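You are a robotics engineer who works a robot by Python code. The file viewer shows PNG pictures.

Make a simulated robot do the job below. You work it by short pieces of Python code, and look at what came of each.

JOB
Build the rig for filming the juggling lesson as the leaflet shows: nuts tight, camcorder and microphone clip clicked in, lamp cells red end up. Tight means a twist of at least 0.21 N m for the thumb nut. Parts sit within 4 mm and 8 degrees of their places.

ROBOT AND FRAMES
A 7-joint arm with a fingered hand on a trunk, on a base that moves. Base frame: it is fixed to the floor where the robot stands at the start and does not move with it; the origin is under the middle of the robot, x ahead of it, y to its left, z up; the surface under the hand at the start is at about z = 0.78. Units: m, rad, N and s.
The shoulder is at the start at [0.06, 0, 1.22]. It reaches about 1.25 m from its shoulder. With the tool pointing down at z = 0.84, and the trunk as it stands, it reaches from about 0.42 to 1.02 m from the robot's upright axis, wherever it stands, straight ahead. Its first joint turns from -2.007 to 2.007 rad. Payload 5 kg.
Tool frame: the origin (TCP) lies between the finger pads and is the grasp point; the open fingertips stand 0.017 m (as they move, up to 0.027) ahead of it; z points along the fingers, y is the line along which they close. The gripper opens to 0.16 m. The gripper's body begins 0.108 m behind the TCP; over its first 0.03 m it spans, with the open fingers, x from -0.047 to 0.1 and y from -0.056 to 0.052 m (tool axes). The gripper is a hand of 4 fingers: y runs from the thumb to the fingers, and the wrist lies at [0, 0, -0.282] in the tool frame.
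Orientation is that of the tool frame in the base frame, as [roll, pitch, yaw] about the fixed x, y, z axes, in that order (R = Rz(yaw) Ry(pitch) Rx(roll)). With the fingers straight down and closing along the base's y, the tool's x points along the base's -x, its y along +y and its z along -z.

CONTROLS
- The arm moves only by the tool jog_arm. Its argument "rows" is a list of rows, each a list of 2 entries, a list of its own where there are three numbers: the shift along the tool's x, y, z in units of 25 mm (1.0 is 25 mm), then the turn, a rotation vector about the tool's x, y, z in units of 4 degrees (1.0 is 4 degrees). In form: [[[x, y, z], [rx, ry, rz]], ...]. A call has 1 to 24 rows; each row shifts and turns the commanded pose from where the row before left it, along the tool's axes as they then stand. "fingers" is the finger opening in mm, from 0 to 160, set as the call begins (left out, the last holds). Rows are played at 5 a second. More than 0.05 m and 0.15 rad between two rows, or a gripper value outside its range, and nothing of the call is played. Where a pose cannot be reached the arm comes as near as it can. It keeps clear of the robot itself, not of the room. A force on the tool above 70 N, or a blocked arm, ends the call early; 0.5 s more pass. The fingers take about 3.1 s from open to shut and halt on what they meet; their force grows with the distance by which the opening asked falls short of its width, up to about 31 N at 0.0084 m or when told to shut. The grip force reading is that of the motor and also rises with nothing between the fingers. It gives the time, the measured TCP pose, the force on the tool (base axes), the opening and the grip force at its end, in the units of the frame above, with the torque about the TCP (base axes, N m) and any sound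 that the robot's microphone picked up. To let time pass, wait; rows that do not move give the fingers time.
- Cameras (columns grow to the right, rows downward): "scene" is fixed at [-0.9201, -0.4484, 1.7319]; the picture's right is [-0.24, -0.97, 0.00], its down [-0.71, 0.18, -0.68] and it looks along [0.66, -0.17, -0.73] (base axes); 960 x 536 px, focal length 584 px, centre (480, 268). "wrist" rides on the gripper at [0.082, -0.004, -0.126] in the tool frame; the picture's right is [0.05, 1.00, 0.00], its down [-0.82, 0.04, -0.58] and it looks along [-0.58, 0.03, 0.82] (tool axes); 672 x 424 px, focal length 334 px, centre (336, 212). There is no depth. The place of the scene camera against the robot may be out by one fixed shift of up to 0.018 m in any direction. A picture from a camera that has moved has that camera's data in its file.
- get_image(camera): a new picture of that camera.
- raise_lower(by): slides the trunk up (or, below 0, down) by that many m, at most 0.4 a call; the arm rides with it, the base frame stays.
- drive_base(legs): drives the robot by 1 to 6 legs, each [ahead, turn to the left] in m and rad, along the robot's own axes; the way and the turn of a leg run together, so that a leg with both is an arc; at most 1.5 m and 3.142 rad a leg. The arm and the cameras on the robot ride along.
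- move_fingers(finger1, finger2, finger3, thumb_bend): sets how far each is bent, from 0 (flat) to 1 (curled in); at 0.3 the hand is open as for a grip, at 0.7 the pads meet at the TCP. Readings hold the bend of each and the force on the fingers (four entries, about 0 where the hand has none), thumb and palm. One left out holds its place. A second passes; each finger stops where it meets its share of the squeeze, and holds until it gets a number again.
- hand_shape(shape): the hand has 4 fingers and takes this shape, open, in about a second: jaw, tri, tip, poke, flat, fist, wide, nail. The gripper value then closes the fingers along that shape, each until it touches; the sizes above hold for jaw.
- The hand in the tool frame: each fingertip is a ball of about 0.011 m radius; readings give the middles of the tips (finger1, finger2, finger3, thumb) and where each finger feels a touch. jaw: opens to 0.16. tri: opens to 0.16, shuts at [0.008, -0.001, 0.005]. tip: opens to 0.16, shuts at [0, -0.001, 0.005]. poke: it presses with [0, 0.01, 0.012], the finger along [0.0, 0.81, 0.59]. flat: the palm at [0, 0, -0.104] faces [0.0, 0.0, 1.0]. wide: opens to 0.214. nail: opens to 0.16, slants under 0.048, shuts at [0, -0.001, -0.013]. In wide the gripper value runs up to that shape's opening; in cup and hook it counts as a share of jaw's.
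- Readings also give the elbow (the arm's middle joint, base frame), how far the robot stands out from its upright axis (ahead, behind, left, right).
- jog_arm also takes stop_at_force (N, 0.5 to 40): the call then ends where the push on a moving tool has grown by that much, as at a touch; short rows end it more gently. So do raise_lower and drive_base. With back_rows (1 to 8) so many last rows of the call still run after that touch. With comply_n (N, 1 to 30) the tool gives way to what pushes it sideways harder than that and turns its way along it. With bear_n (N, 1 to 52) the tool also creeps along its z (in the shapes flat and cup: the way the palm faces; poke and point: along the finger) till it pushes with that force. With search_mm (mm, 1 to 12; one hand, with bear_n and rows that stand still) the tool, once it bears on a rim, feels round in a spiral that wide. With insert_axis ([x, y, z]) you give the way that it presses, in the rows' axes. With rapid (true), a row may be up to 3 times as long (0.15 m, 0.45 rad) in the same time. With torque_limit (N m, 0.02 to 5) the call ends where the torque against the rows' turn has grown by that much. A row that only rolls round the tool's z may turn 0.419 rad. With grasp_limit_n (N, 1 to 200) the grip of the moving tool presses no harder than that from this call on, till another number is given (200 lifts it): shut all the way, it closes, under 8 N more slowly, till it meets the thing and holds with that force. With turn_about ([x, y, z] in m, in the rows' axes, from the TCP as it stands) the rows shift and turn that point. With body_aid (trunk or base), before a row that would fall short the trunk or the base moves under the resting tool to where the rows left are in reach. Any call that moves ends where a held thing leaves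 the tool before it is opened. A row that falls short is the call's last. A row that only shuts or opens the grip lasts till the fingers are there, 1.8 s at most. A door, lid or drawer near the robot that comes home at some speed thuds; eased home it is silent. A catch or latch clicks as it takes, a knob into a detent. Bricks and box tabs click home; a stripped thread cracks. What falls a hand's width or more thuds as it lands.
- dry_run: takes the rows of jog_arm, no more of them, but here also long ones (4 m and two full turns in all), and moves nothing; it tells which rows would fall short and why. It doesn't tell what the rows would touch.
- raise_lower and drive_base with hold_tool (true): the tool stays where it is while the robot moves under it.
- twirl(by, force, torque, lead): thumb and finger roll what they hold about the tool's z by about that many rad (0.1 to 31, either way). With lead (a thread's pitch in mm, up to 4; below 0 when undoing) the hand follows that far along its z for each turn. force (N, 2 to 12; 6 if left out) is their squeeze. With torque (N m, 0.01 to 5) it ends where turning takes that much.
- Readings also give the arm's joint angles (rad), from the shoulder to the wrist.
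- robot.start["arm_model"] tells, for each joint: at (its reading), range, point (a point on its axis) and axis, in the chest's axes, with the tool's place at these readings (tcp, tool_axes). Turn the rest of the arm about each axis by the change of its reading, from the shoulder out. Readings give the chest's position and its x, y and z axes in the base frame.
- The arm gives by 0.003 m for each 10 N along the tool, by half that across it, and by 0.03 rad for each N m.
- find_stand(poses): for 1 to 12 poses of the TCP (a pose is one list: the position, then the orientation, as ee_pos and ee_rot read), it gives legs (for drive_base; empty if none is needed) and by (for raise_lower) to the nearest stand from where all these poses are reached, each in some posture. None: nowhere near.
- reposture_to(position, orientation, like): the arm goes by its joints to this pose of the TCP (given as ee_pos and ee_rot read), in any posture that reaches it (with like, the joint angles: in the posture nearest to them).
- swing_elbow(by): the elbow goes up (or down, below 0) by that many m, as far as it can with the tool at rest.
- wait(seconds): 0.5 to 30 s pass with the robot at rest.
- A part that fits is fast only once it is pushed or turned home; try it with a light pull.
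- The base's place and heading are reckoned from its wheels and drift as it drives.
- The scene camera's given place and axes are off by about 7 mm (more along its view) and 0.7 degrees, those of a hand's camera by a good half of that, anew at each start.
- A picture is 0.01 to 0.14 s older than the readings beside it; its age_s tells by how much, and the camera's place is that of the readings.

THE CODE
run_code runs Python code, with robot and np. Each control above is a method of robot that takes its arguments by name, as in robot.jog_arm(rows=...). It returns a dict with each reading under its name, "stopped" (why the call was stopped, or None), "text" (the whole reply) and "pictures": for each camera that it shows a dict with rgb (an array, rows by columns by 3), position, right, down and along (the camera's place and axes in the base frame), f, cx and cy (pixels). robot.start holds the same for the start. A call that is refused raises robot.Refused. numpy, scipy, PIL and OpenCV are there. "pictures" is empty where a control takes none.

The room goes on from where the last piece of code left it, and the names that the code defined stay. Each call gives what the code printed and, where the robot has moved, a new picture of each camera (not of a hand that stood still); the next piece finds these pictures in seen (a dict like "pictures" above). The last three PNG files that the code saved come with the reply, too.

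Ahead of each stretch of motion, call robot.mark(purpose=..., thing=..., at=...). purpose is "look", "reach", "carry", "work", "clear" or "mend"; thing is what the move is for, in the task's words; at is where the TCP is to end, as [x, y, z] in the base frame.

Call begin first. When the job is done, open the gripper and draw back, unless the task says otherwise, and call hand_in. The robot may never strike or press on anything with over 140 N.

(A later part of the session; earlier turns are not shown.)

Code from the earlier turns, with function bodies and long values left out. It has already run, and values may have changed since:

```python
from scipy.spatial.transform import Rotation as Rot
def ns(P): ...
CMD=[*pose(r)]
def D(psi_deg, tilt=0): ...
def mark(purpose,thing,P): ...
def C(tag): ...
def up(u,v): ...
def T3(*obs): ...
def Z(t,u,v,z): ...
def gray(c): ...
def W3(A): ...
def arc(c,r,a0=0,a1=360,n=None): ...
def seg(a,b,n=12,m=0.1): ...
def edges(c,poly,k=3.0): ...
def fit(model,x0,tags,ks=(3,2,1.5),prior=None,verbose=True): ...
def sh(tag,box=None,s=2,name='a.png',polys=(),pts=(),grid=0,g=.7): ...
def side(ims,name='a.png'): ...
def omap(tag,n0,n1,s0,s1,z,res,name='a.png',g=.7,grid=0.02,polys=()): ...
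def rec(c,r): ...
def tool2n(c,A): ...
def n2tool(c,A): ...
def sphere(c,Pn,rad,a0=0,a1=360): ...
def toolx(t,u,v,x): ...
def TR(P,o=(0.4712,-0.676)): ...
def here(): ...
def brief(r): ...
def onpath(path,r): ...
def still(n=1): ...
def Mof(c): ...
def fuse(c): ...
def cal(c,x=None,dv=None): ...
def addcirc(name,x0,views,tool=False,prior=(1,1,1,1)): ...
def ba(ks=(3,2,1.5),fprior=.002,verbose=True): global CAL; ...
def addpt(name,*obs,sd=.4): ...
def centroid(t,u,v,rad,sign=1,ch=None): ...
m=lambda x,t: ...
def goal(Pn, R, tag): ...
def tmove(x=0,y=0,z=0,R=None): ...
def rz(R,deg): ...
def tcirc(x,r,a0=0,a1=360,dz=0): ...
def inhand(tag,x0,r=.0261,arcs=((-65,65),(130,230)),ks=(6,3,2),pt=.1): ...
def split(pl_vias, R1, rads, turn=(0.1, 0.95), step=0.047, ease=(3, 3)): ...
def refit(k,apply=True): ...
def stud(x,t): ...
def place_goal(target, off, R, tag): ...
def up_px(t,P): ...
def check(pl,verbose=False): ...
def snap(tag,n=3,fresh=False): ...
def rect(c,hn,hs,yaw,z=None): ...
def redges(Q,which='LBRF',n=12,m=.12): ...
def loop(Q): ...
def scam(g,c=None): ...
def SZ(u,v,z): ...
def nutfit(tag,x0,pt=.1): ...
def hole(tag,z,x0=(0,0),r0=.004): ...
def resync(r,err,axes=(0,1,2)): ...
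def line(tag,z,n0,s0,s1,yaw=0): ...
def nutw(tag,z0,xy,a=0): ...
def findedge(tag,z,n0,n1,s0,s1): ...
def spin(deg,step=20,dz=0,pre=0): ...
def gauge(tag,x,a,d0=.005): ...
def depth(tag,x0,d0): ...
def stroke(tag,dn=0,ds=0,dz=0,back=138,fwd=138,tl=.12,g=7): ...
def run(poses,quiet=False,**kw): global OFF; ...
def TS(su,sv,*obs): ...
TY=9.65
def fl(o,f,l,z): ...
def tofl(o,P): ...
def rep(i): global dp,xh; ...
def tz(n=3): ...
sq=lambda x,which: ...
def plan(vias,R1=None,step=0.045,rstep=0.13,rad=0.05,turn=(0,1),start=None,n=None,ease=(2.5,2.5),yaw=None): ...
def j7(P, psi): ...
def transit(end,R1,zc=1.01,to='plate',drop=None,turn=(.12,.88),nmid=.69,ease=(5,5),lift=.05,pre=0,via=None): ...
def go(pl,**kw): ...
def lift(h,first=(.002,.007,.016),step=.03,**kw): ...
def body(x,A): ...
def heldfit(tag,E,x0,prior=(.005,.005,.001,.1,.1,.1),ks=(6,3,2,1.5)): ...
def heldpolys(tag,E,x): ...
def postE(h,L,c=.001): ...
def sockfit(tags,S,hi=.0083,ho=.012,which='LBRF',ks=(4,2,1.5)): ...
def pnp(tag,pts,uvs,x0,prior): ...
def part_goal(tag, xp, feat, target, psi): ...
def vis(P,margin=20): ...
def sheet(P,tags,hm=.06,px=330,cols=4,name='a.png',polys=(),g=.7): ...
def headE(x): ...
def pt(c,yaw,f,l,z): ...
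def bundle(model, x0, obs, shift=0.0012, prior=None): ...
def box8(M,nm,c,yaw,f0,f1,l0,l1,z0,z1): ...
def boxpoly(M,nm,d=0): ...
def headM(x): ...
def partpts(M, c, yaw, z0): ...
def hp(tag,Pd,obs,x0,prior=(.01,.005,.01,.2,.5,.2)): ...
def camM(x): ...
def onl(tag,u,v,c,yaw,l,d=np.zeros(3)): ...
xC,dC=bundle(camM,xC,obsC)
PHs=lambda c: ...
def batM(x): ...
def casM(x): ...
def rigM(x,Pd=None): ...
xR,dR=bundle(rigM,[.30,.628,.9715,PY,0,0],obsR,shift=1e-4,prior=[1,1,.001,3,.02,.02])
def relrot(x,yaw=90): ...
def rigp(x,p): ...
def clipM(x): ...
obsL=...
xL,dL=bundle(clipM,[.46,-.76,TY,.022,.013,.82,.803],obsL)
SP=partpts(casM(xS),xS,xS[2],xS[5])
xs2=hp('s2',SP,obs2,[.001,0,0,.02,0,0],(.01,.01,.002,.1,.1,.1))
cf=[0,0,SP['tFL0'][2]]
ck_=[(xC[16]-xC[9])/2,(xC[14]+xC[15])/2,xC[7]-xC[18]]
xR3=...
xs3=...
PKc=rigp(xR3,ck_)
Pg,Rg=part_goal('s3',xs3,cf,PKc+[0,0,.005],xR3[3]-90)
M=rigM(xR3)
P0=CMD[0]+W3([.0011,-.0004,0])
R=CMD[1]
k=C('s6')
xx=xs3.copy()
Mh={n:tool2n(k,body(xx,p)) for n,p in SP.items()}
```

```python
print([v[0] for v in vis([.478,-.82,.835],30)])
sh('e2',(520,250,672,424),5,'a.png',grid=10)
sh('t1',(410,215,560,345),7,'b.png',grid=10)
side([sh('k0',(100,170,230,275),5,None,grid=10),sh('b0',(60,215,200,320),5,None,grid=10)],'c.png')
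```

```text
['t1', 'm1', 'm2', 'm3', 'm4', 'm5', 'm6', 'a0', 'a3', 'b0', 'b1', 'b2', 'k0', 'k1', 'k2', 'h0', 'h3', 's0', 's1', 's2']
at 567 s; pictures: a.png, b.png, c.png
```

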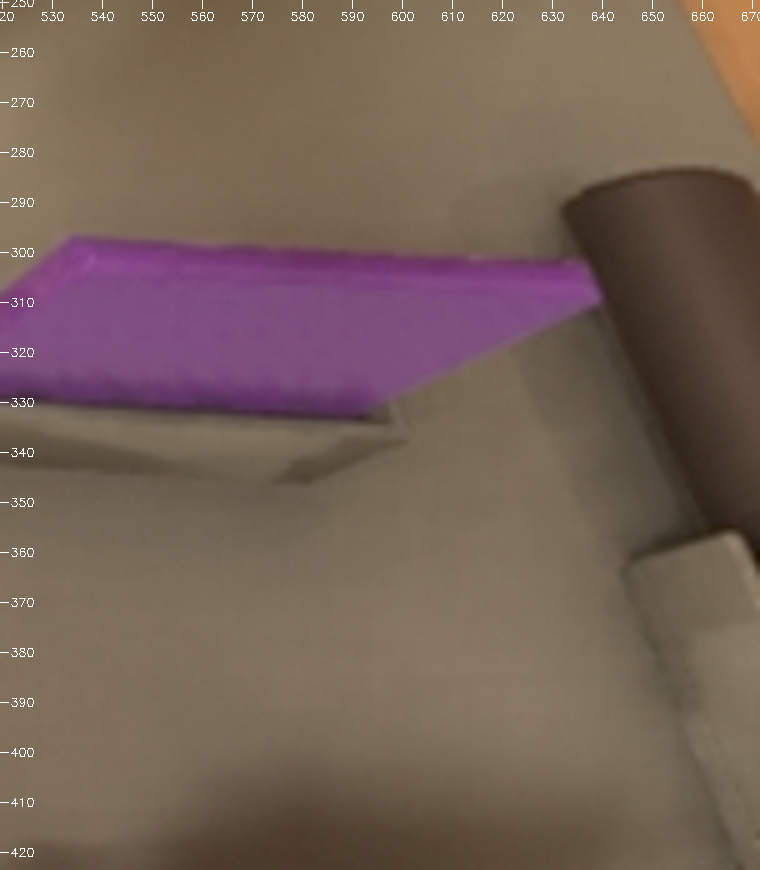

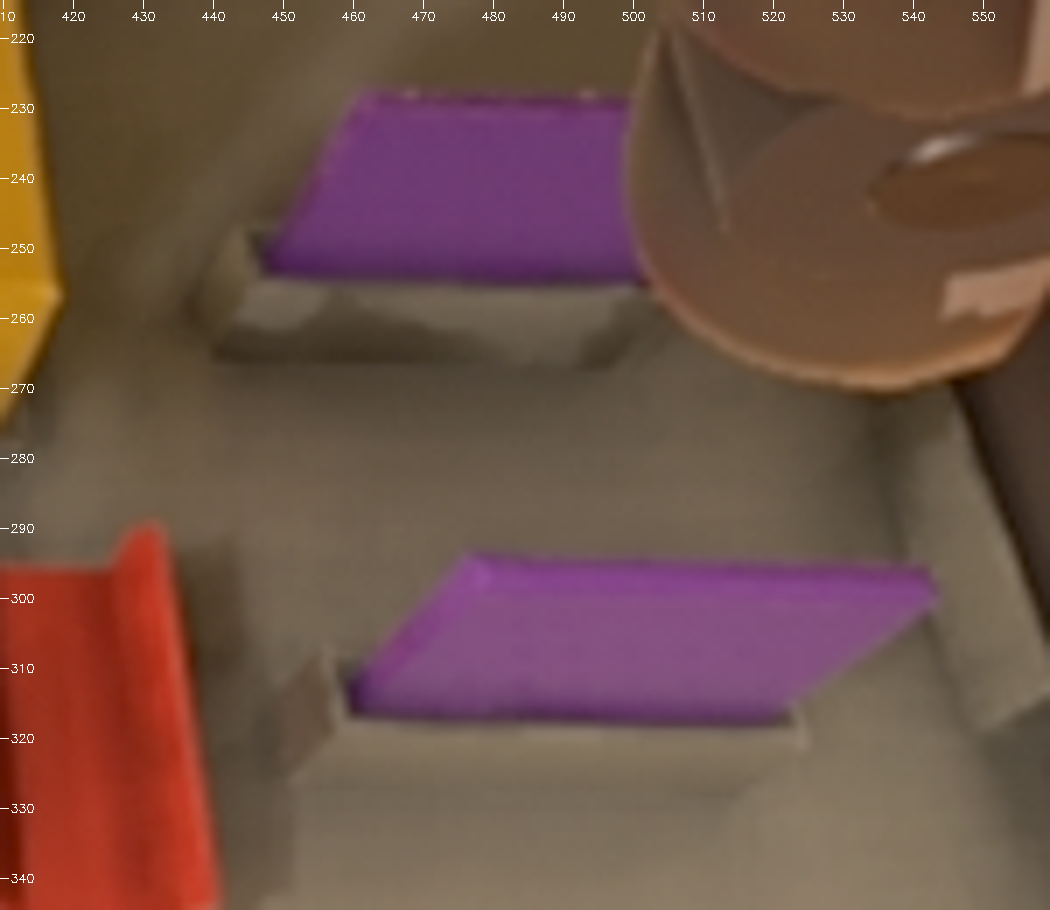

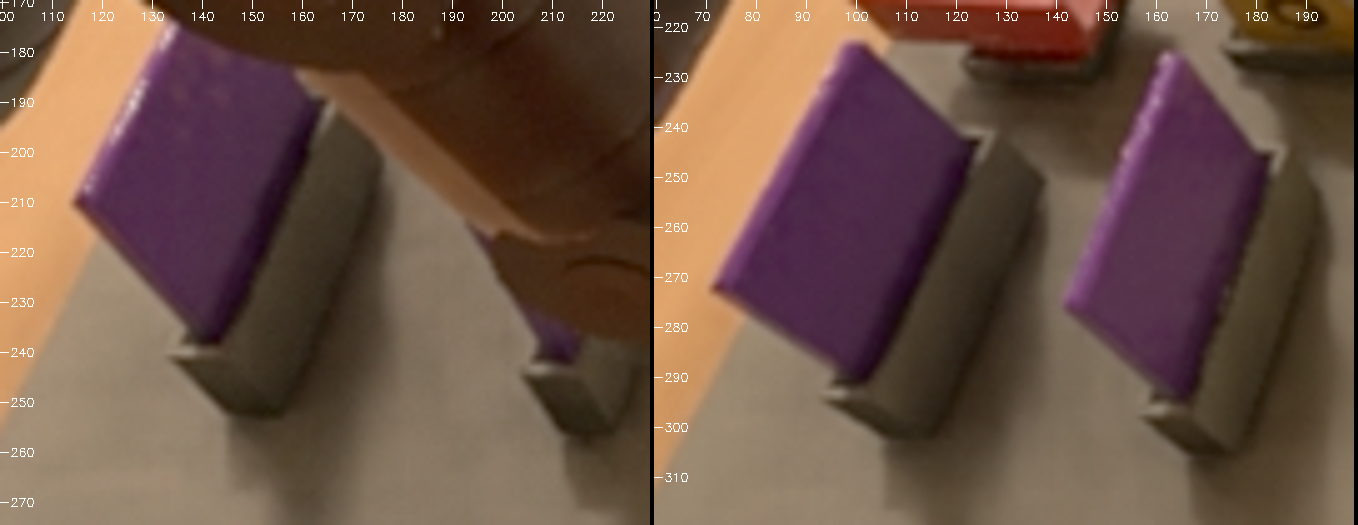

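```python
def filM(x):
    M=box8({},'a',x[0:2],x[4],-x[5],x[5],-x[6],x[6],.7868,x[7]); return box8(M,'b',x[2:4],x[4],-x[5],x[5],-x[6],x[6],.7868,x[7])
obsF=[('t1','bBL1',476,293.3),('t1','bFL1',477.5,298),('t1','bBR1',541.5,295.7),('t1','bFR1',544,300.5),('t1','aBL1',461,227),
('e2','aBL1',534,296.5),('e2','aFL1',537.5,303.7),('e2','aBR1',636.5,302),('e2','aFR1',641,309.3),
('b0','bFL1',97.3,222.7),('b0','bBL1',101.7,223),('b0','bFR1',70.7,272),('b0','aFL1',160.3,224.7),('b0','aBL1',164.7,225),('b0','aFR1',141,276),('k0','bFR1',114,210)]
xF,dF=bundle(filM,[.538,-.817,.481,-.827,TY,.002,.03,.847],obsF)
M=filM(xF); print(tofl(xL,M['bFL1']),tofl(xL,M['bBL1']),tofl(xL,M['aFL1']))
print('holder',tofl(xL,Z('t1',451,326.5,.7868)),tofl(xL,Z('t1',457,319.5,.805)))
sh('e1',(360,60,620,290),5,'a.png',grid=10,g=.5)
```

```text
x [ 0.5369 -0.8114  0.4785 -0.822   9.9425  0.0019  0.0247  0.8468] 
sd [0.0007 0.0007 0.0007 0.0007 0.2224 0.0001 0.0001 0.0009] 
shifts {'b0': [-1.7, -1.4, 0.2], 'e2': [1.4, 0.8, -0.3], 'k0': [-0.3, -1.0, -0.2], 't1': [0.5, 1.6, 0.3]} rms px 0.47
[ 0.0046 -0.039   0.8468] [ 0.0085 -0.039   0.8468] [ 0.0639 -0.0383  0.8468]
holder [ 0.0021 -0.0344  0.7868] [ 0.0027 -0.0343  0.805 ]
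at 567 s; pictures: a.png
```

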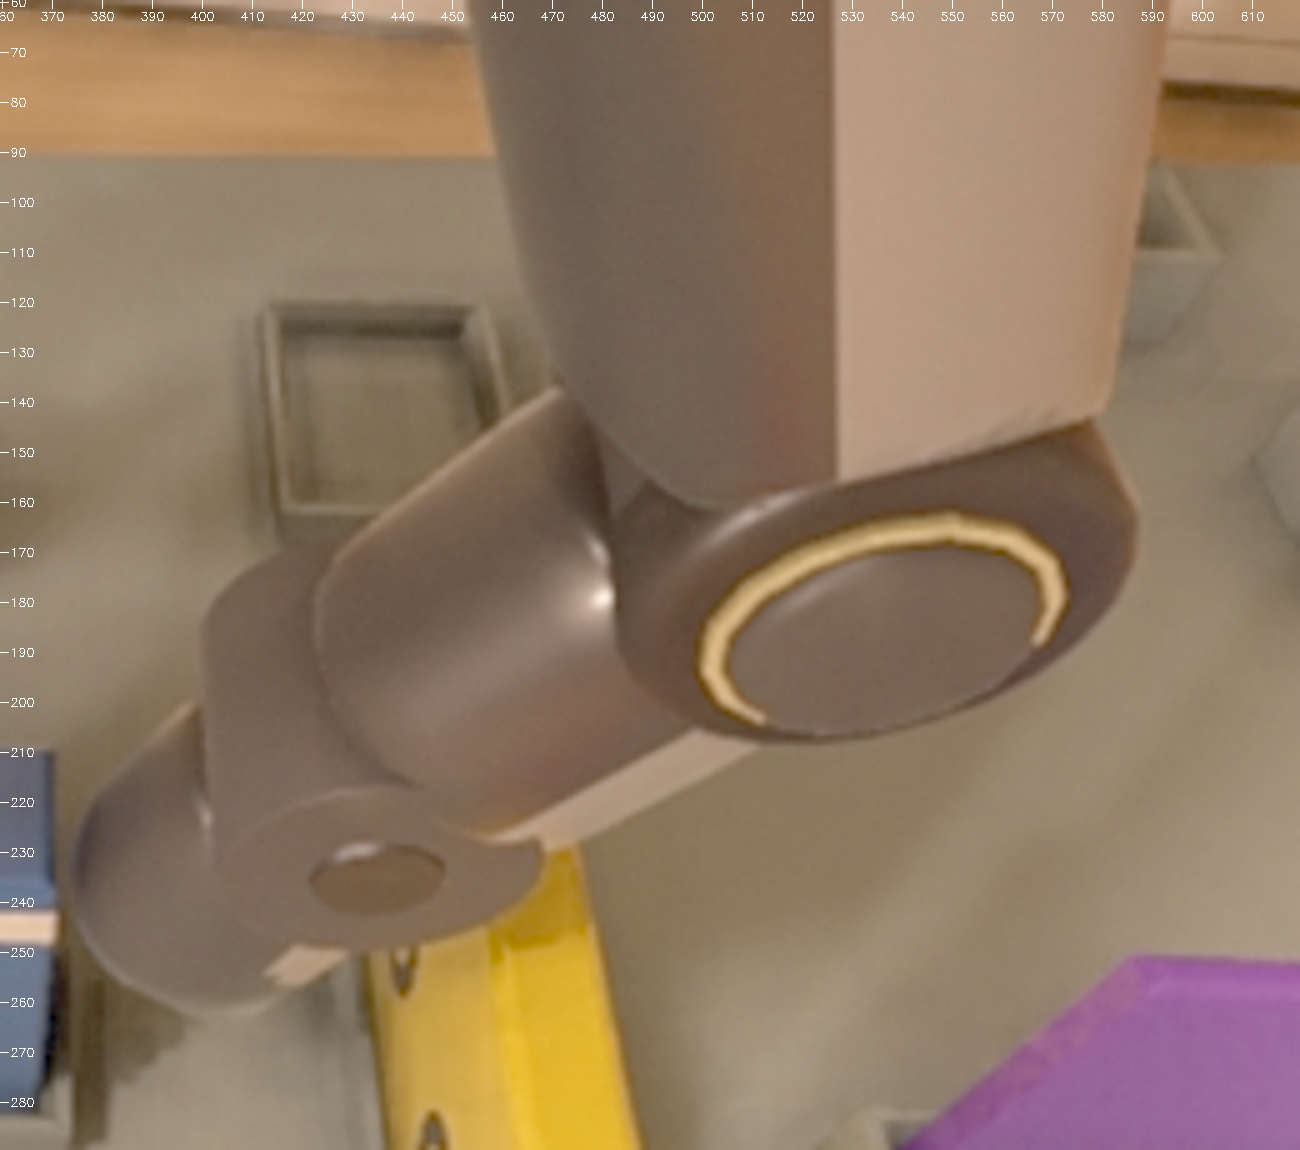

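```python
Rc=D(xL[2],-16)@Rot.from_rotvec([-.04,0,0]).as_matrix()
end=W3(pt(xL,xL[2],-.010,.001,.872))+[0,0,.006]
mark('reach','microphone clip',end)
r=go(transit(end,Rc,zc=1.045,to='tray',drop=.06,lift=.03,nmid=.58),fingers=32)
snap('l0')
M=clipM(xL); Mf=filM(xF)
sh('l0',(np.r_[xL[:2],.81],(170,110)),4,'a.png',polys=boxpoly(M,'t')+boxpoly(Mf,'b'),grid=10)
```

```text
yaw 99, j7 103 -> -173
rows 24 len 1.63 would fall short: row 11, 12, 13, 14, 15, 16, 17, 18, 19, 20, 21, 22, 23, 24 (row 11: joint 4 at its end (1 is at the shoulder); short by 0.054 m and 0.07 rad; another posture of the arm reaches the last pose; with body_aid the robot looks for a place from which the rows are in reach)
fingertips at the last pose, as now bent (base frame): [[-0.379, -0.656, 0.882], [-0.417, -0.731, 0.87], [-0.343, -0.701, 0.9], [-0.491, -0.791, 0.867]]
Traceback (most recent call last):
  File "code176", line 4, in <module>
    r=go(transit(end,Rc,zc=1.045,to='tray',drop=.06,lift=.03,nmid=.58),fingers=32)
  File "code101", line 29, in go
    assert len(pl)<=24 and check(pl); r=run(pl,rapid=True,**kw); print('   joints',r['joint angles']); return r
           ^^^^^^^^^^^^^^^^^^^^^^^^^
AssertionError
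at 567 s; pictures: scene, wrist
```

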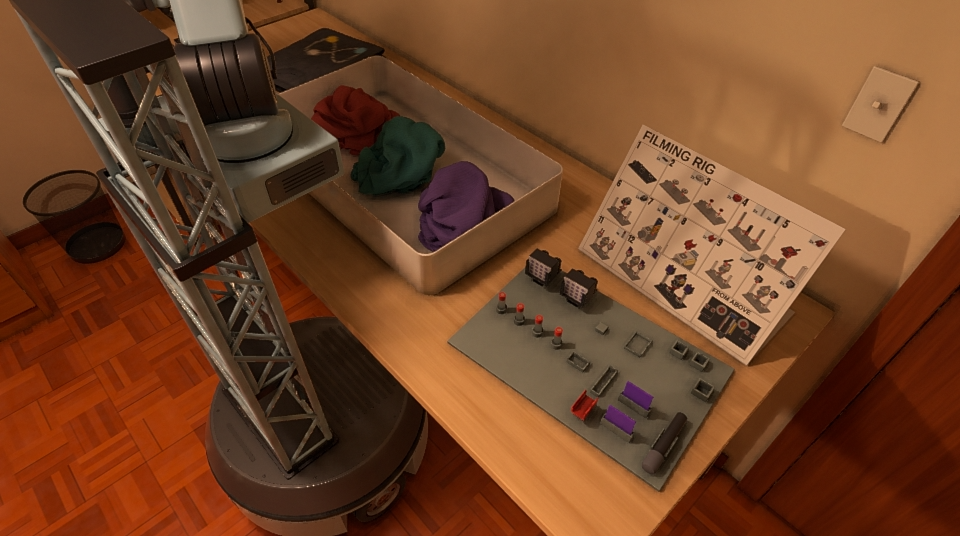

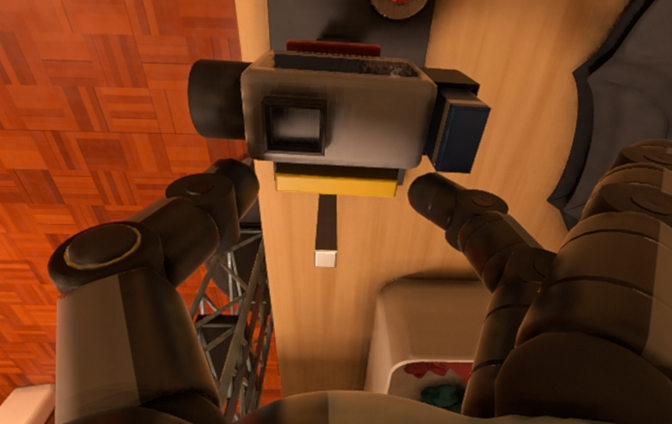

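```python
print([ (np.round(np.degrees(j['range']))) for j in robot.start['arm_model']['joints']] if isinstance(robot.start['arm_model'],dict) and 'joints' in robot.start['arm_model'] else robot.start['arm_model'])
pl=transit(end,Rc,zc=1.045,to='tray',drop=.06,lift=.03,nmid=.70)
print(check(pl[:-3]+[pl[-1],(end-[0,0,.06],Rc)],True))
```

```text
{'at': [1.30795, 0.65764, 0.36844, 1.65754, -0.28815, 0.88, -2.39581], 'range': [[-1.95477, 1.95477], [-0.31416, 2.70526], [-2.56563, 2.56563], [0.03491, 2.56563], [-2.86234, 2.86234], [-2.00713, 2.00713], [-3.00197, 3.00197]], 'point': [[0.06, 0.0002, -0.0999], [0.06, 0.0002, 0.0001], [0.0837, -0.0881, 0.1186], [0.1625, -0.3211, 0.3706], [0.2486, -0.4323, 0.3087], [0.4127, -0.6097, 0.1092], [0.4128, -0.6097, 0.0392]], 'axis': [[0.0, -0.0002, -1.0], [0.9657, 0.2598, 0.0], [0.1587, -0.5901, 0.7916], [0.8269, 0.5176, 0.22], [0.5238, -0.5661, -0.6365], [0.7346, 0.6785, 0.0009], [0.0013, 0.0, -1.0]], 'slides': [False, False, False, False, False, False, False], 'tcp': [0.4131, -0.6097, -0.1725], 'tool_axes': [[-1.0, 0.0, -0.0013], [0.0, 1.0, 0.0], [0.0013, 0.0, -1.0]]}
yaw 99, j7 103 -> -173
rows 23 len 1.80 every row is in reach
fingertips at the last pose, as now bent (base frame): [[-0.379, -0.657, 0.821], [-0.417, -0.731, 0.81], [-0.343, -0.701, 0.84], [-0.491, -0.791, 0.807]]
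True
at 567 s; pictures: scene, wrist
```

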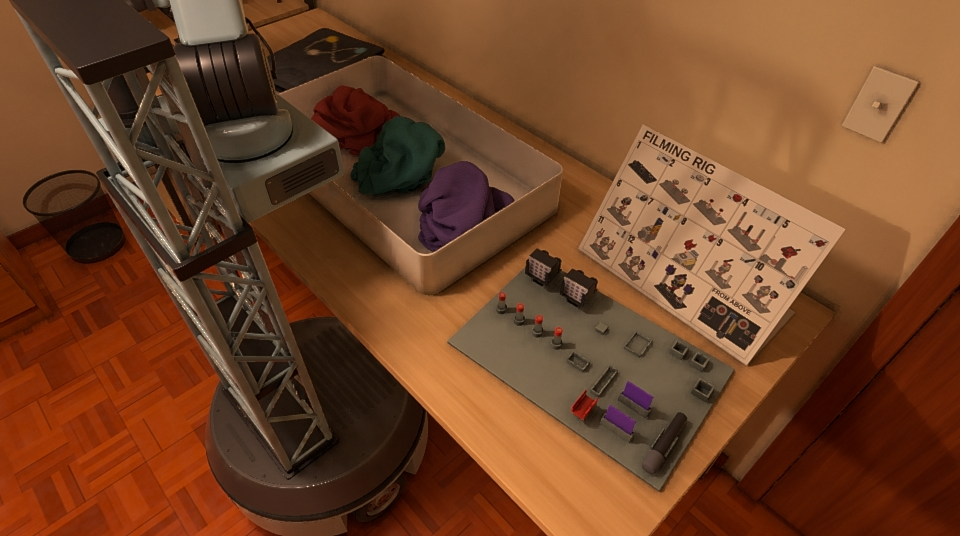

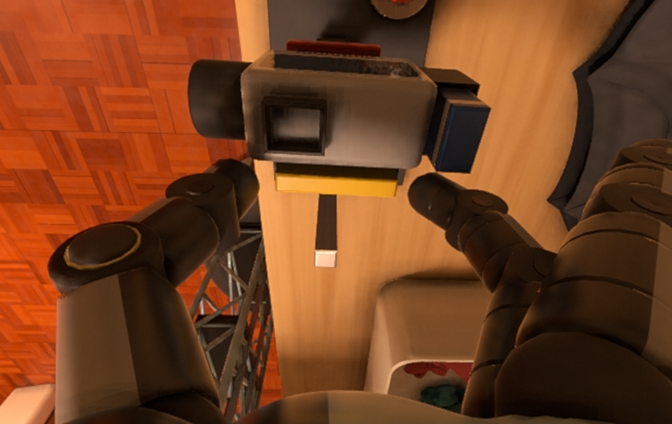

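```python
r=run([(CMD[0]+[0,0,d],CMD[1]) for d in (.012,.032)])
mark('reach','microphone clip',end)
r=go(transit(end,Rc,zc=1.045,to='tray',drop=.06,lift=0,nmid=.70),fingers=32)
snap('l0')
M=clipM(xL); Mf=filM(xF)
sh('l0',(np.r_[xL[:2],.81],(170,110)),4,'a.png',polys=boxpoly(M,'t')+boxpoly(Mf,'b'),grid=10)
```

```text
t568.0 nsz [0.301  0.5985 1.018 ] psi -89.3 err [ 0.5  2.9 -4.3] rot [-1.  4.  3.] F [ 1.1 -0.1  0.4] T [-0.02 -0.01  0.04] gap 0.0684 grip 0.1 ff [0.0, 0.0, 0.0, 0.0, 0.0, 0.0]
yaw 99, j7 103 -> -173
t574.9 nsz [ 0.4469 -0.7627  0.8734] psi 9.8 err [-4.4 -1.6 -4.6] rot [ 1. -2.  6.] F [-0.1 -0.3 -0.1] T [ 0.    0.01 -0.01] gap 0.0319 grip 0.0 ff [0.1, 0.1, 0.1, 0.0, 0.0, 0.0]
   joints [1.829, 0.979, 0.567, 1.665, -0.304, 0.656, -2.927]
at 575 s; pictures: scene, wrist, a.png
```

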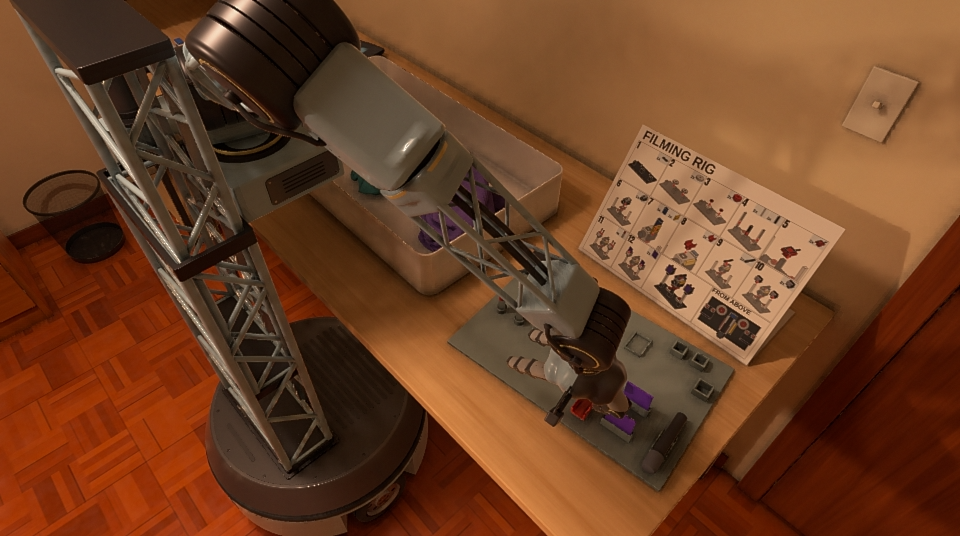

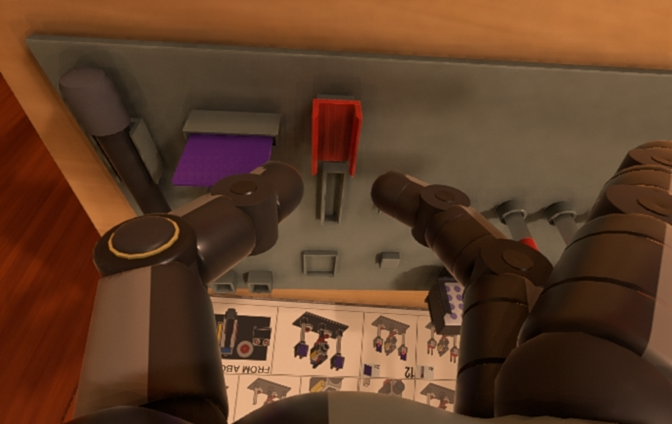

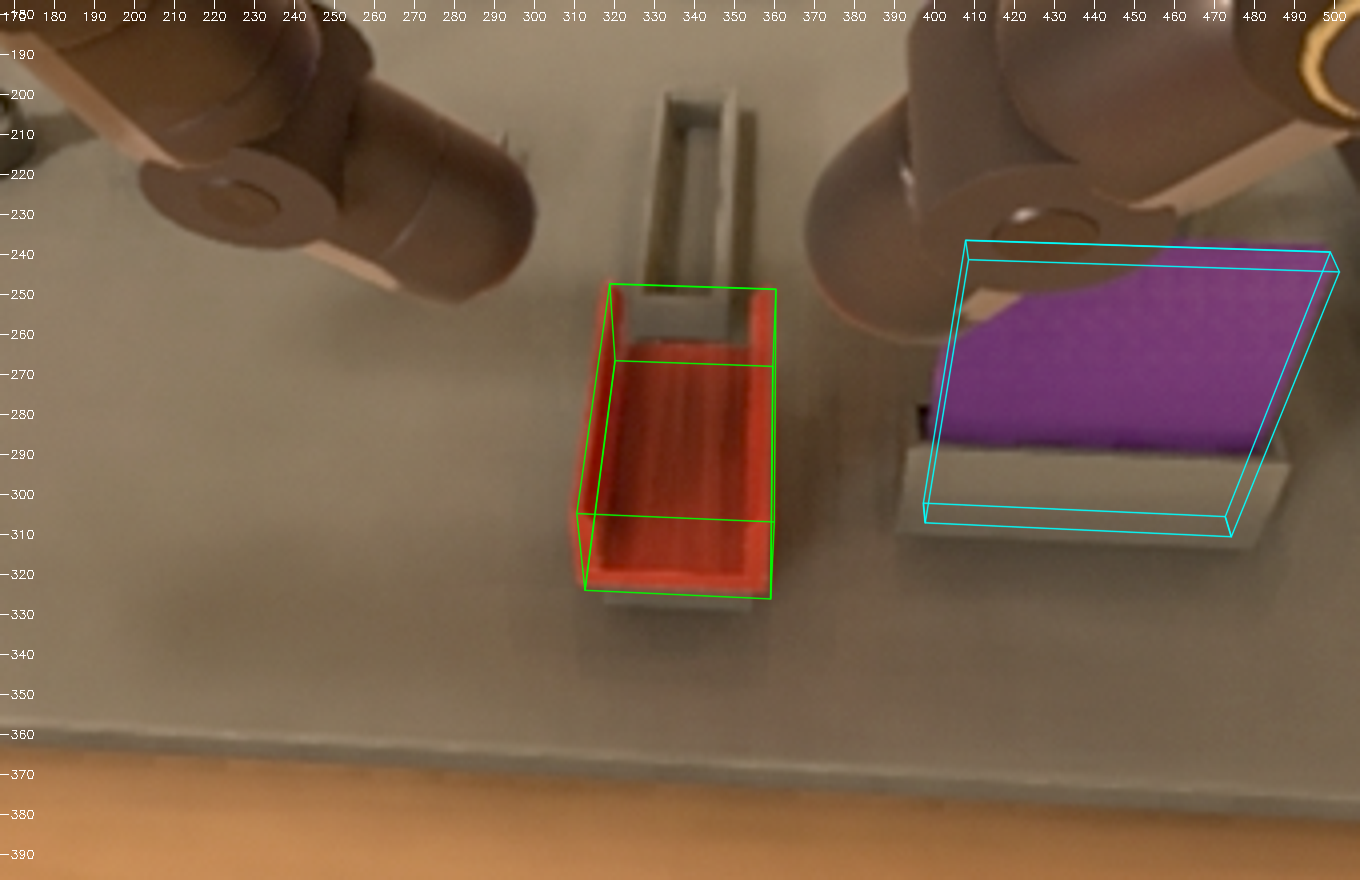

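```python
obsL+=[('l0','tBL1',318,246),('l0','tBR1',360,248.3),('l0','tFL1',309,304),('l0','tFR1',360,306),('l0','tFL0',310.5,322.5),('l0','tFR0',358.5,325)]
xL,dL=bundle(clipM,xL,obsL); cL=xL[:2]+dL['l0'][:2]
Pg,Rg=place_goal(pt(cL,xL[2],-.0075,.0003,.8145),[0,-.0005,.005],Rc,'l0')
mark('reach','microphone clip',Pg)
r=run([(Pg+W3([-.0015,0,d]),Rg) for d in (.048,.038,.028)]+[(Pg+[0,0,d],Rg) for d in (.018,.010,.004,.001,0)],stop_at_force=3)
snap('l1')
LP=partpts(clipM(xL),xL,xL[2],xL[5])
M=clipM(xL); sh('l1',(230,150,500,330),5,'a.png',polys=boxpoly(M,'t',dL['l0']),grid=10)
print(n2tool(C('l1'),pt(cL,xL[2],-.0075,0,.8145)))
```

```text
x [ 0.4613 -0.7603 10.0751  0.0219  0.0134  0.8224  0.8044] 
sd [0.0006 0.0006 0.1401 0.0001 0.0001 0.001  0.0011] 
shifts {'b2': [-1.0, -0.8, 0.3], 'l0': [-0.3, 0.4, 1.0], 's0': [1.2, -1.1, -1.2], 't1': [-0.1, 0.9, 0.6], 't2': [0.2, 0.5, -0.6]} rms px 0.41
t577.6 nsz [ 0.4534 -0.7605  0.8203] psi 10.4 err [-2.4 -1.6 -3.3] rot [3. 5. 2.] F [-0.6 -0.   0.4] T [-0.05 -0.02 -0.04] gap 0.0316 grip 0.1 ff [0.0, 0.0, 0.0, 0.1, 1.4, 0.0]
   > touch: [-, -, -, [-0.0059, -0.0378, 0.0108]]
[ 0.0013 -0.0013  0.0062]
at 578 s; pictures: scene, wrist, a.png
```

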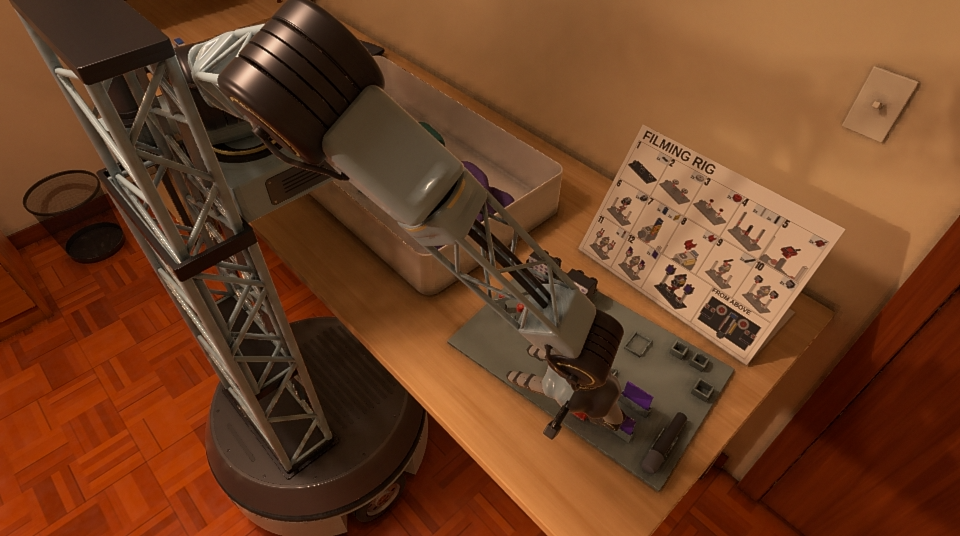

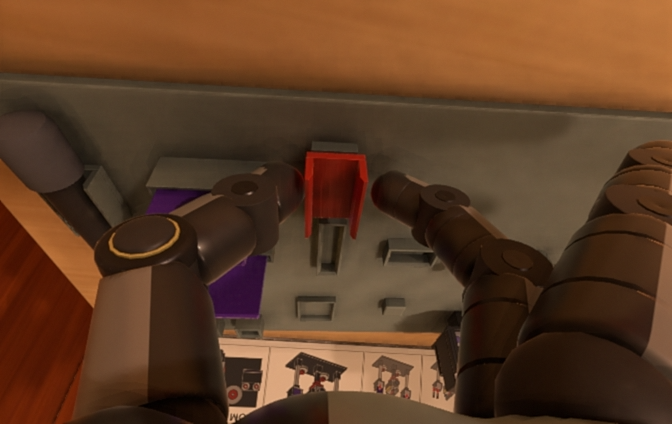

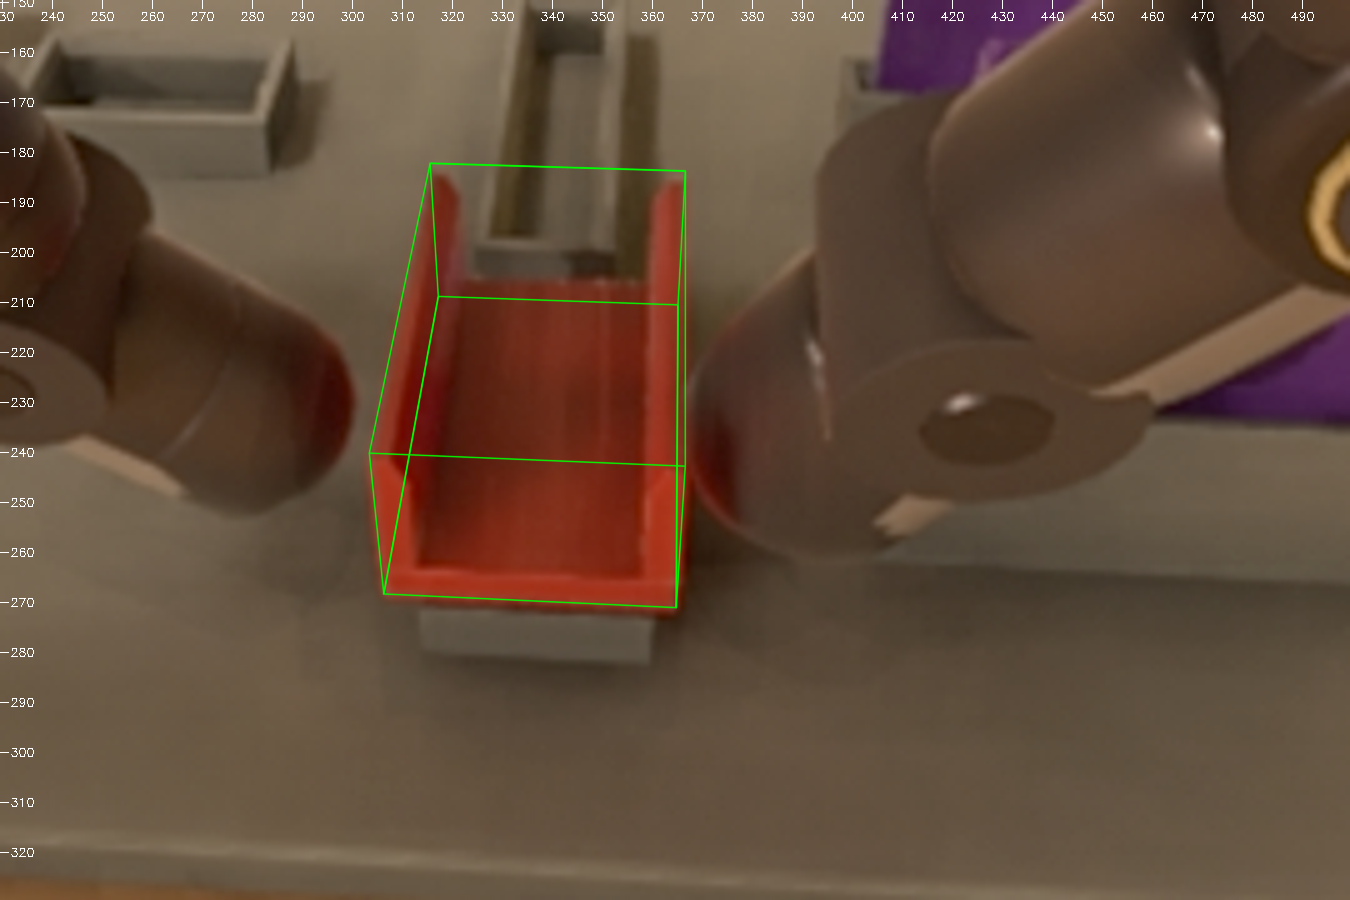

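```python
mark('carry','microphone clip',CMD[0]+[0,0,.06])
Pq=CMD[0]+W3([-.0008,0,0])
r=run([(Pq,CMD[1])]*4,fingers=0,grasp_limit_n=24)
if r['finger forces'][1]<10: r=run(still(2))
r=lift(.06)
snap('l2')
sh('l2',(280,170,390,300),8,'a.png',grid=5)
```

```text
t579.5 nsz [ 0.4522 -0.7604  0.8194] psi 10.5 err [-2.8 -1.5 -4.2] rot [ 1.  5. -0.] F [0.3 0.8 0.1] T [ 0.    0.04 -0.01] gap 0.0243 grip 24.3 ff [0.1, 22.2, 0.0, 0.1, 22.2, 0.1]
   > mean force: [0.25, -0.2, 0.06]
   > touch: [-, [0.0001, 0.0138, 0.0051], -, [0.0002, -0.013, 0.0041]]
t581.1 nsz [ 0.4525 -0.76    0.8805] psi 10.3 err [-2.5 -1.1 -3.1] rot [0. 2. 3.] F [0.4 0.6 0.2] T [-0.03  0.04  0.  ] gap 0.0242 grip 24.9 ff [0.1, 22.1, 0.0, 0.0, 22.1, 0.1]
   > touch: [-, [-0.0002, 0.0139, 0.004], -, [0.0003, -0.0126, 0.003]]
at 581 s; pictures: scene, wrist, a.png
```

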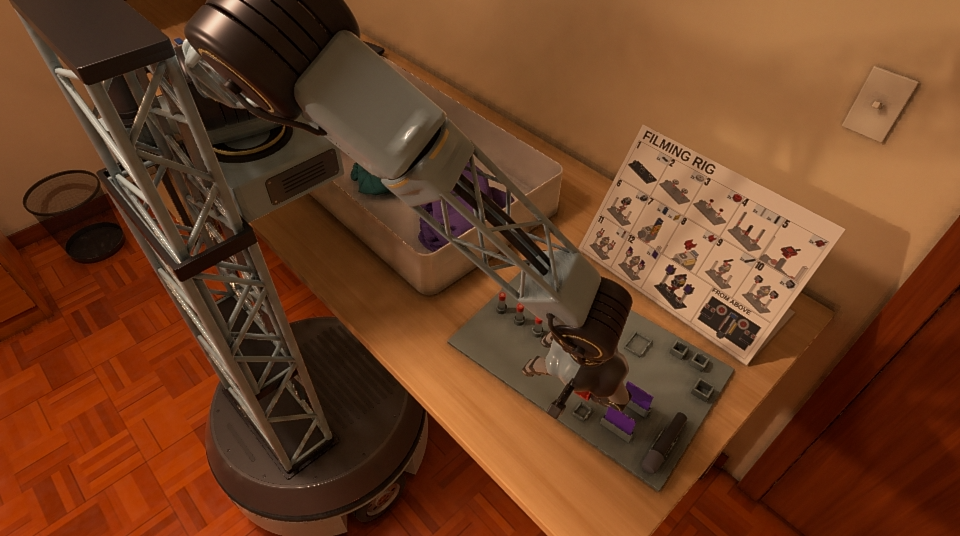

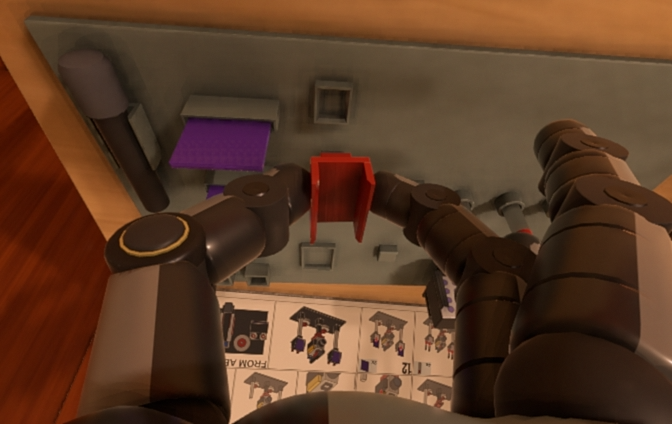

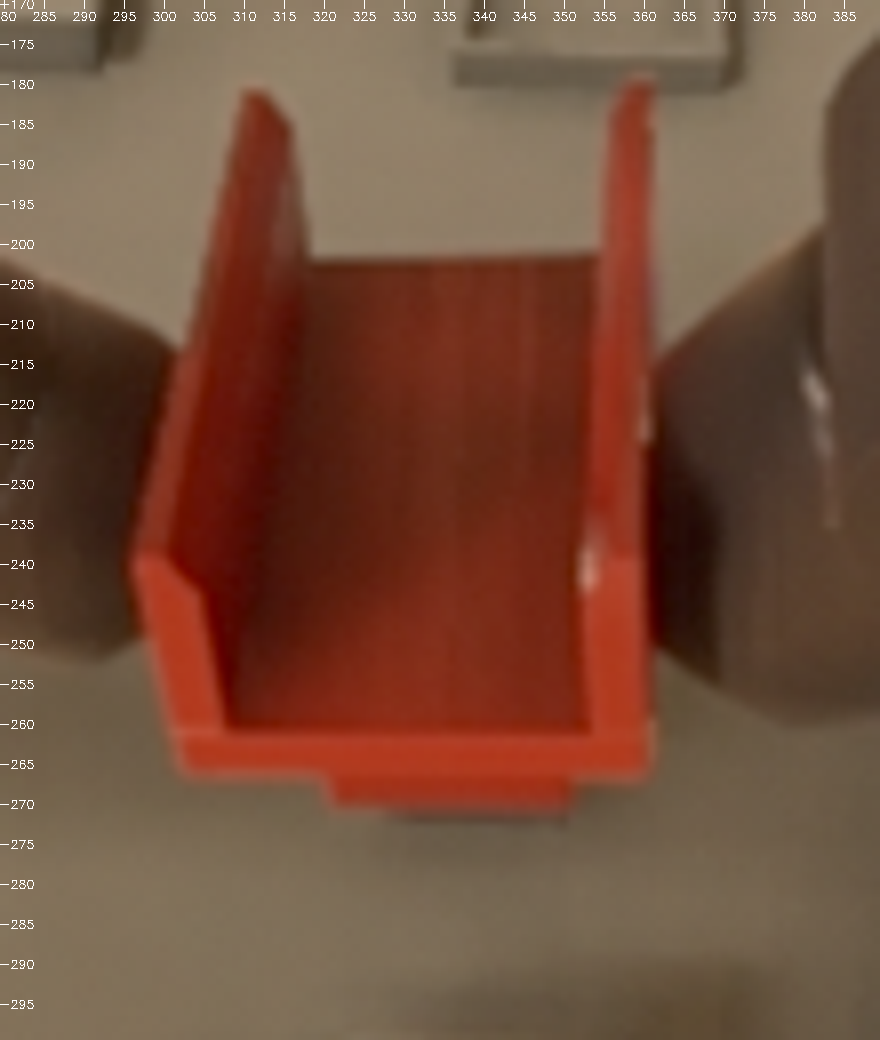

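```python
LP['oFL']=np.array([.008,-.0095,xL[5]-.7868]); LP['oFR']=np.array([-.008,-.0095,xL[5]-.7868])
obl2=[('tBL1',309.5,180.3),('tBR1',361.3,178.7),('tFL1',296,238.5),('tFR1',360,239),('tFL0',302,266.7),('tFR0',361.3,267.3),('oFL',320.7,270.5),('oFR',351.3,270.5)]
x0=np.r_[-.008,0,0,(Rot.from_euler('y',16,degrees=True)*Rot.from_euler('z',90,degrees=True)).as_rotvec()]
xl2=hp('l2',LP,obl2,x0,(.01,.01,.003,.2,.2,.2)); print(np.degrees(relrot(xl2)))
lf=[0,0,xL[5]-.7868]
sk=[0,xC[3],xC[7]-xC[6]]; print(rigp(xR3,sk), n2tool(C('l2'),tool2n(C('l2'),body(xl2,lf))))
Pg,Rg=part_goal('l2',xl2,lf,rigp(xR3,sk)+[.004,0,.024],1.3-90)
print(ns(Pg))
mark('carry','microphone clip',Pg)
r=go(transit(Pg,Rg,zc=1.07,to='plate',drop=.03,lift=.01,nmid=.71))
snap('l3')
k=C('l3'); Mh={n:tool2n(k,body(xl2,p)) for n,p in LP.items()}; M=rigM(xR3)
sh('l3',(260,160,420,370),5,'a.png',polys=boxpoly(Mh,'t')+boxpoly(M,'s')+boxpoly(M,'c'),grid=10,g=.6)
```

```text
pnp [-0.0086  0.0019 -0.0023  0.2759  0.127   1.561 ] [-0.2  0.5  0.2 -0.  -0.4 -0.3  0.2  0.3 -0.2 -0.1  0.5  0.1  0.1 -0.2 -0.1 -0.4]
[ 5.433  14.7004  0.0524]
[0.2839 0.6269 0.9798] [ 0.0004 -0.0014  0.032 ]
[0.2831 0.6264 1.0381]
yaw -10, j7 -167 -> -4
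t588.8 nsz [0.283  0.6284 1.0322] psi 0.9 err [-0.1  2.  -5.9] rot [-2.  0. -2.] F [-1.  -0.4 -0.8] T [0.04 0.   0.  ] gap 0.0241 grip 23.9 ff [0.1, 21.8, 0.0, 0.1, 21.8, 0.1]
   > touch: [-, [-0.0005, 0.0136, 0.0051], -, [-0.0002, -0.0134, 0.0039]]
   joints [-1.196, 0.7, 0.524, 1.702, -0.798, 0.89, 0.588]
at 589 s; pictures: scene, wrist, a.png
```

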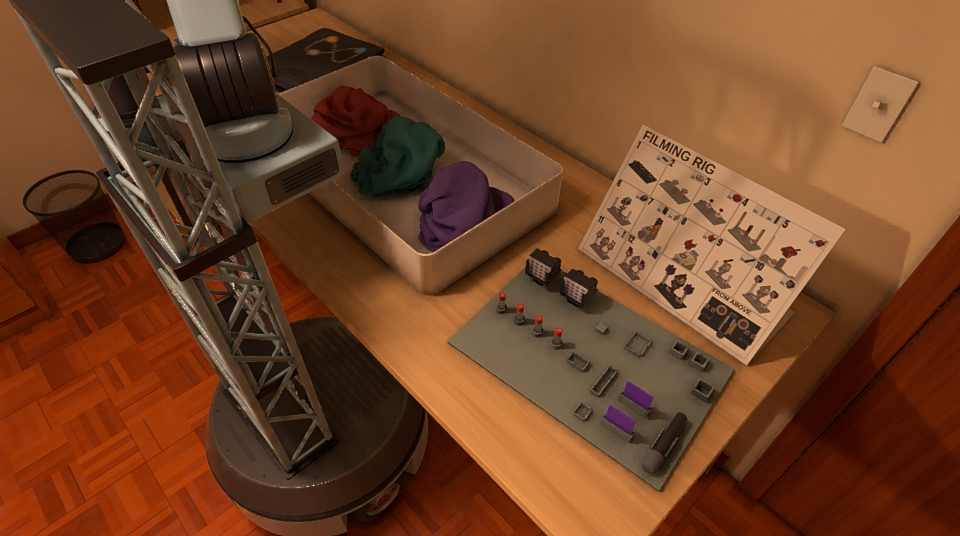

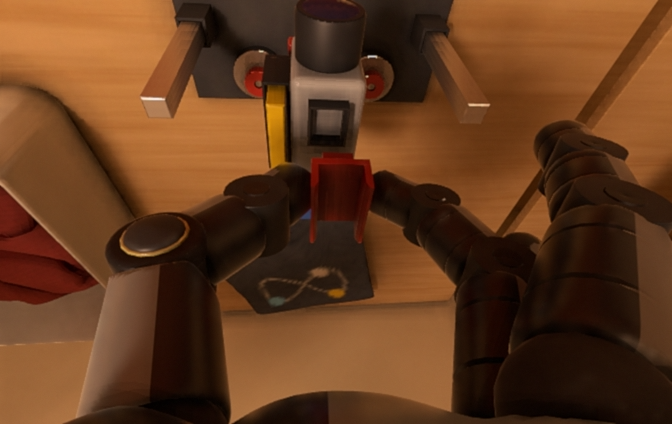

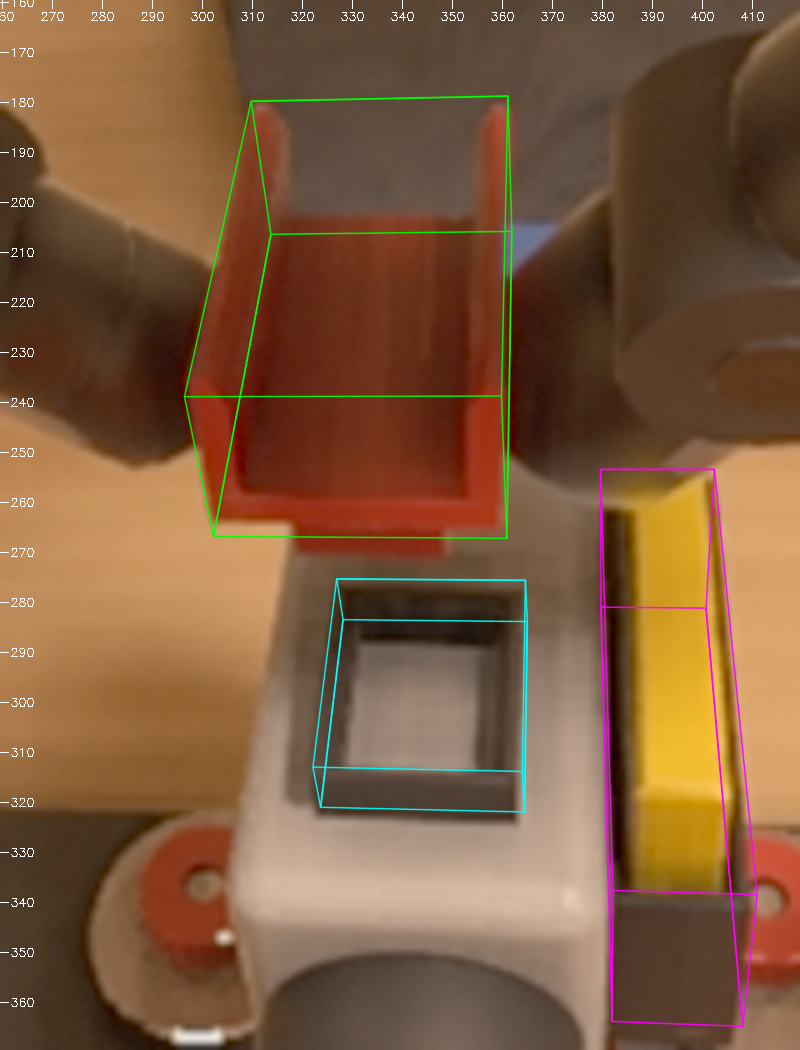

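```python
sh('l3',(285,172,375,330),7,'a.png',grid=5,g=.55)
```

```text
at 589 s; pictures: a.png
```

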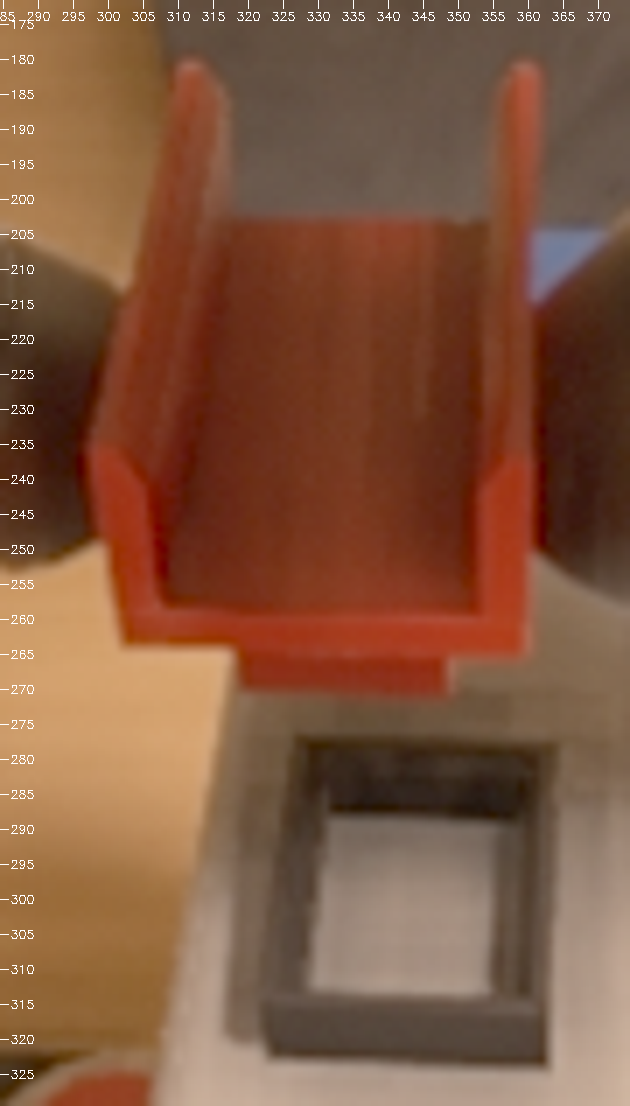

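```python
obl3=[('tBL1',310,180.3),('tBR1',361.7,180.5),('tFL1',297,235),('tFR1',360.5,236.5),('tFL0',302,264),('tFR0',360,265.7),('oFL',318.7,270.3),('oFR',349,271.2)]
xl3=hp('l3',LP,obl3,xl2,(.01,.01,.001,.2,.2,.2)); print(np.degrees(relrot(xl3)))
xR4,_=bundle(rigM,xR3,[('l3',)+o for o in [('sBL1',326.3,276.7),('sBR1',364,278),('sFL1',322,314),('sFR1',363.3,315.5),('sFL0',322.7,322.5),('sFR0',363,324.3),('cFR1',410,339.7),('cFR0',406.7,365.7)]],shift=1e-4,prior=[1,1,.0007,1,.012,.012])
SK=rigp(xR4,sk); print(SK)
Pg,Rg=part_goal('l3',xl3,lf,SK+[0,0,.004],xR4[3]-90)
print(ns(Pg)-ns(CMD[0]),Rot.from_matrix(CMD[1].T@Rg).as_rotvec())
r=run(plan([Pg+W3([0,0,.008]),Pg],Rg,step=.01,rad=.006),grasp_limit_n=200)
snap('l4')
k=C('l4'); Mh={n:tool2n(k,body(xl3,p)) for n,p in LP.items()}; M=rigM(xR4)
print(tool2n(k,body(xl3,lf)))
sh('l4',(280,170,400,320),7,'a.png',polys=boxpoly(Mh,'t')+boxpoly(M,'s')+[[Mh['oFL'],Mh['oFR']]],grid=5,g=.55)
```

```text
pnp [-0.0101  0.0017 -0.0011  0.2812  0.1889  1.5606] [-0.5  0.4  0.5  0.2 -0.4  0.   0.1  0.2  0.5 -0.3  0.  -0.2  0.1 -0.1 -0.3 -0.1]
[ 3.3654 17.1513  0.1759]
x [ 0.3016  0.6275  0.9713  0.9878 -0.0013 -0.0045] 
sd [0.0004 0.0002 0.0006 0.3732 0.0065 0.0056] 
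shifts {'l3': [-0.0, 0.0, -0.0]} rms px 0.40
[0.2834 0.6273 0.979 ]
[-0.0089 -0.0026 -0.019 ] [ 0.0396 -0.0406 -0.0002]
t590.1 nsz [0.278  0.6267 1.0125] psi 0.5 err [ 3.8  2.8 -6.6] rot [ 5. -4.  2.] F [ 0.6 -0.6 -0.5] T [-0.01  0.02 -0.04] gap 0.0236 grip 31.4 ff [0.0, 27.7, 0.0, 0.0, 27.9, 0.0]
   > touch: [-, [-0.0002, 0.0143, 0.0051], -, [-0.0006, -0.0138, 0.0042]]
[0.2869 0.6282 0.9818]
at 590 s; pictures: scene, wrist, a.png
```

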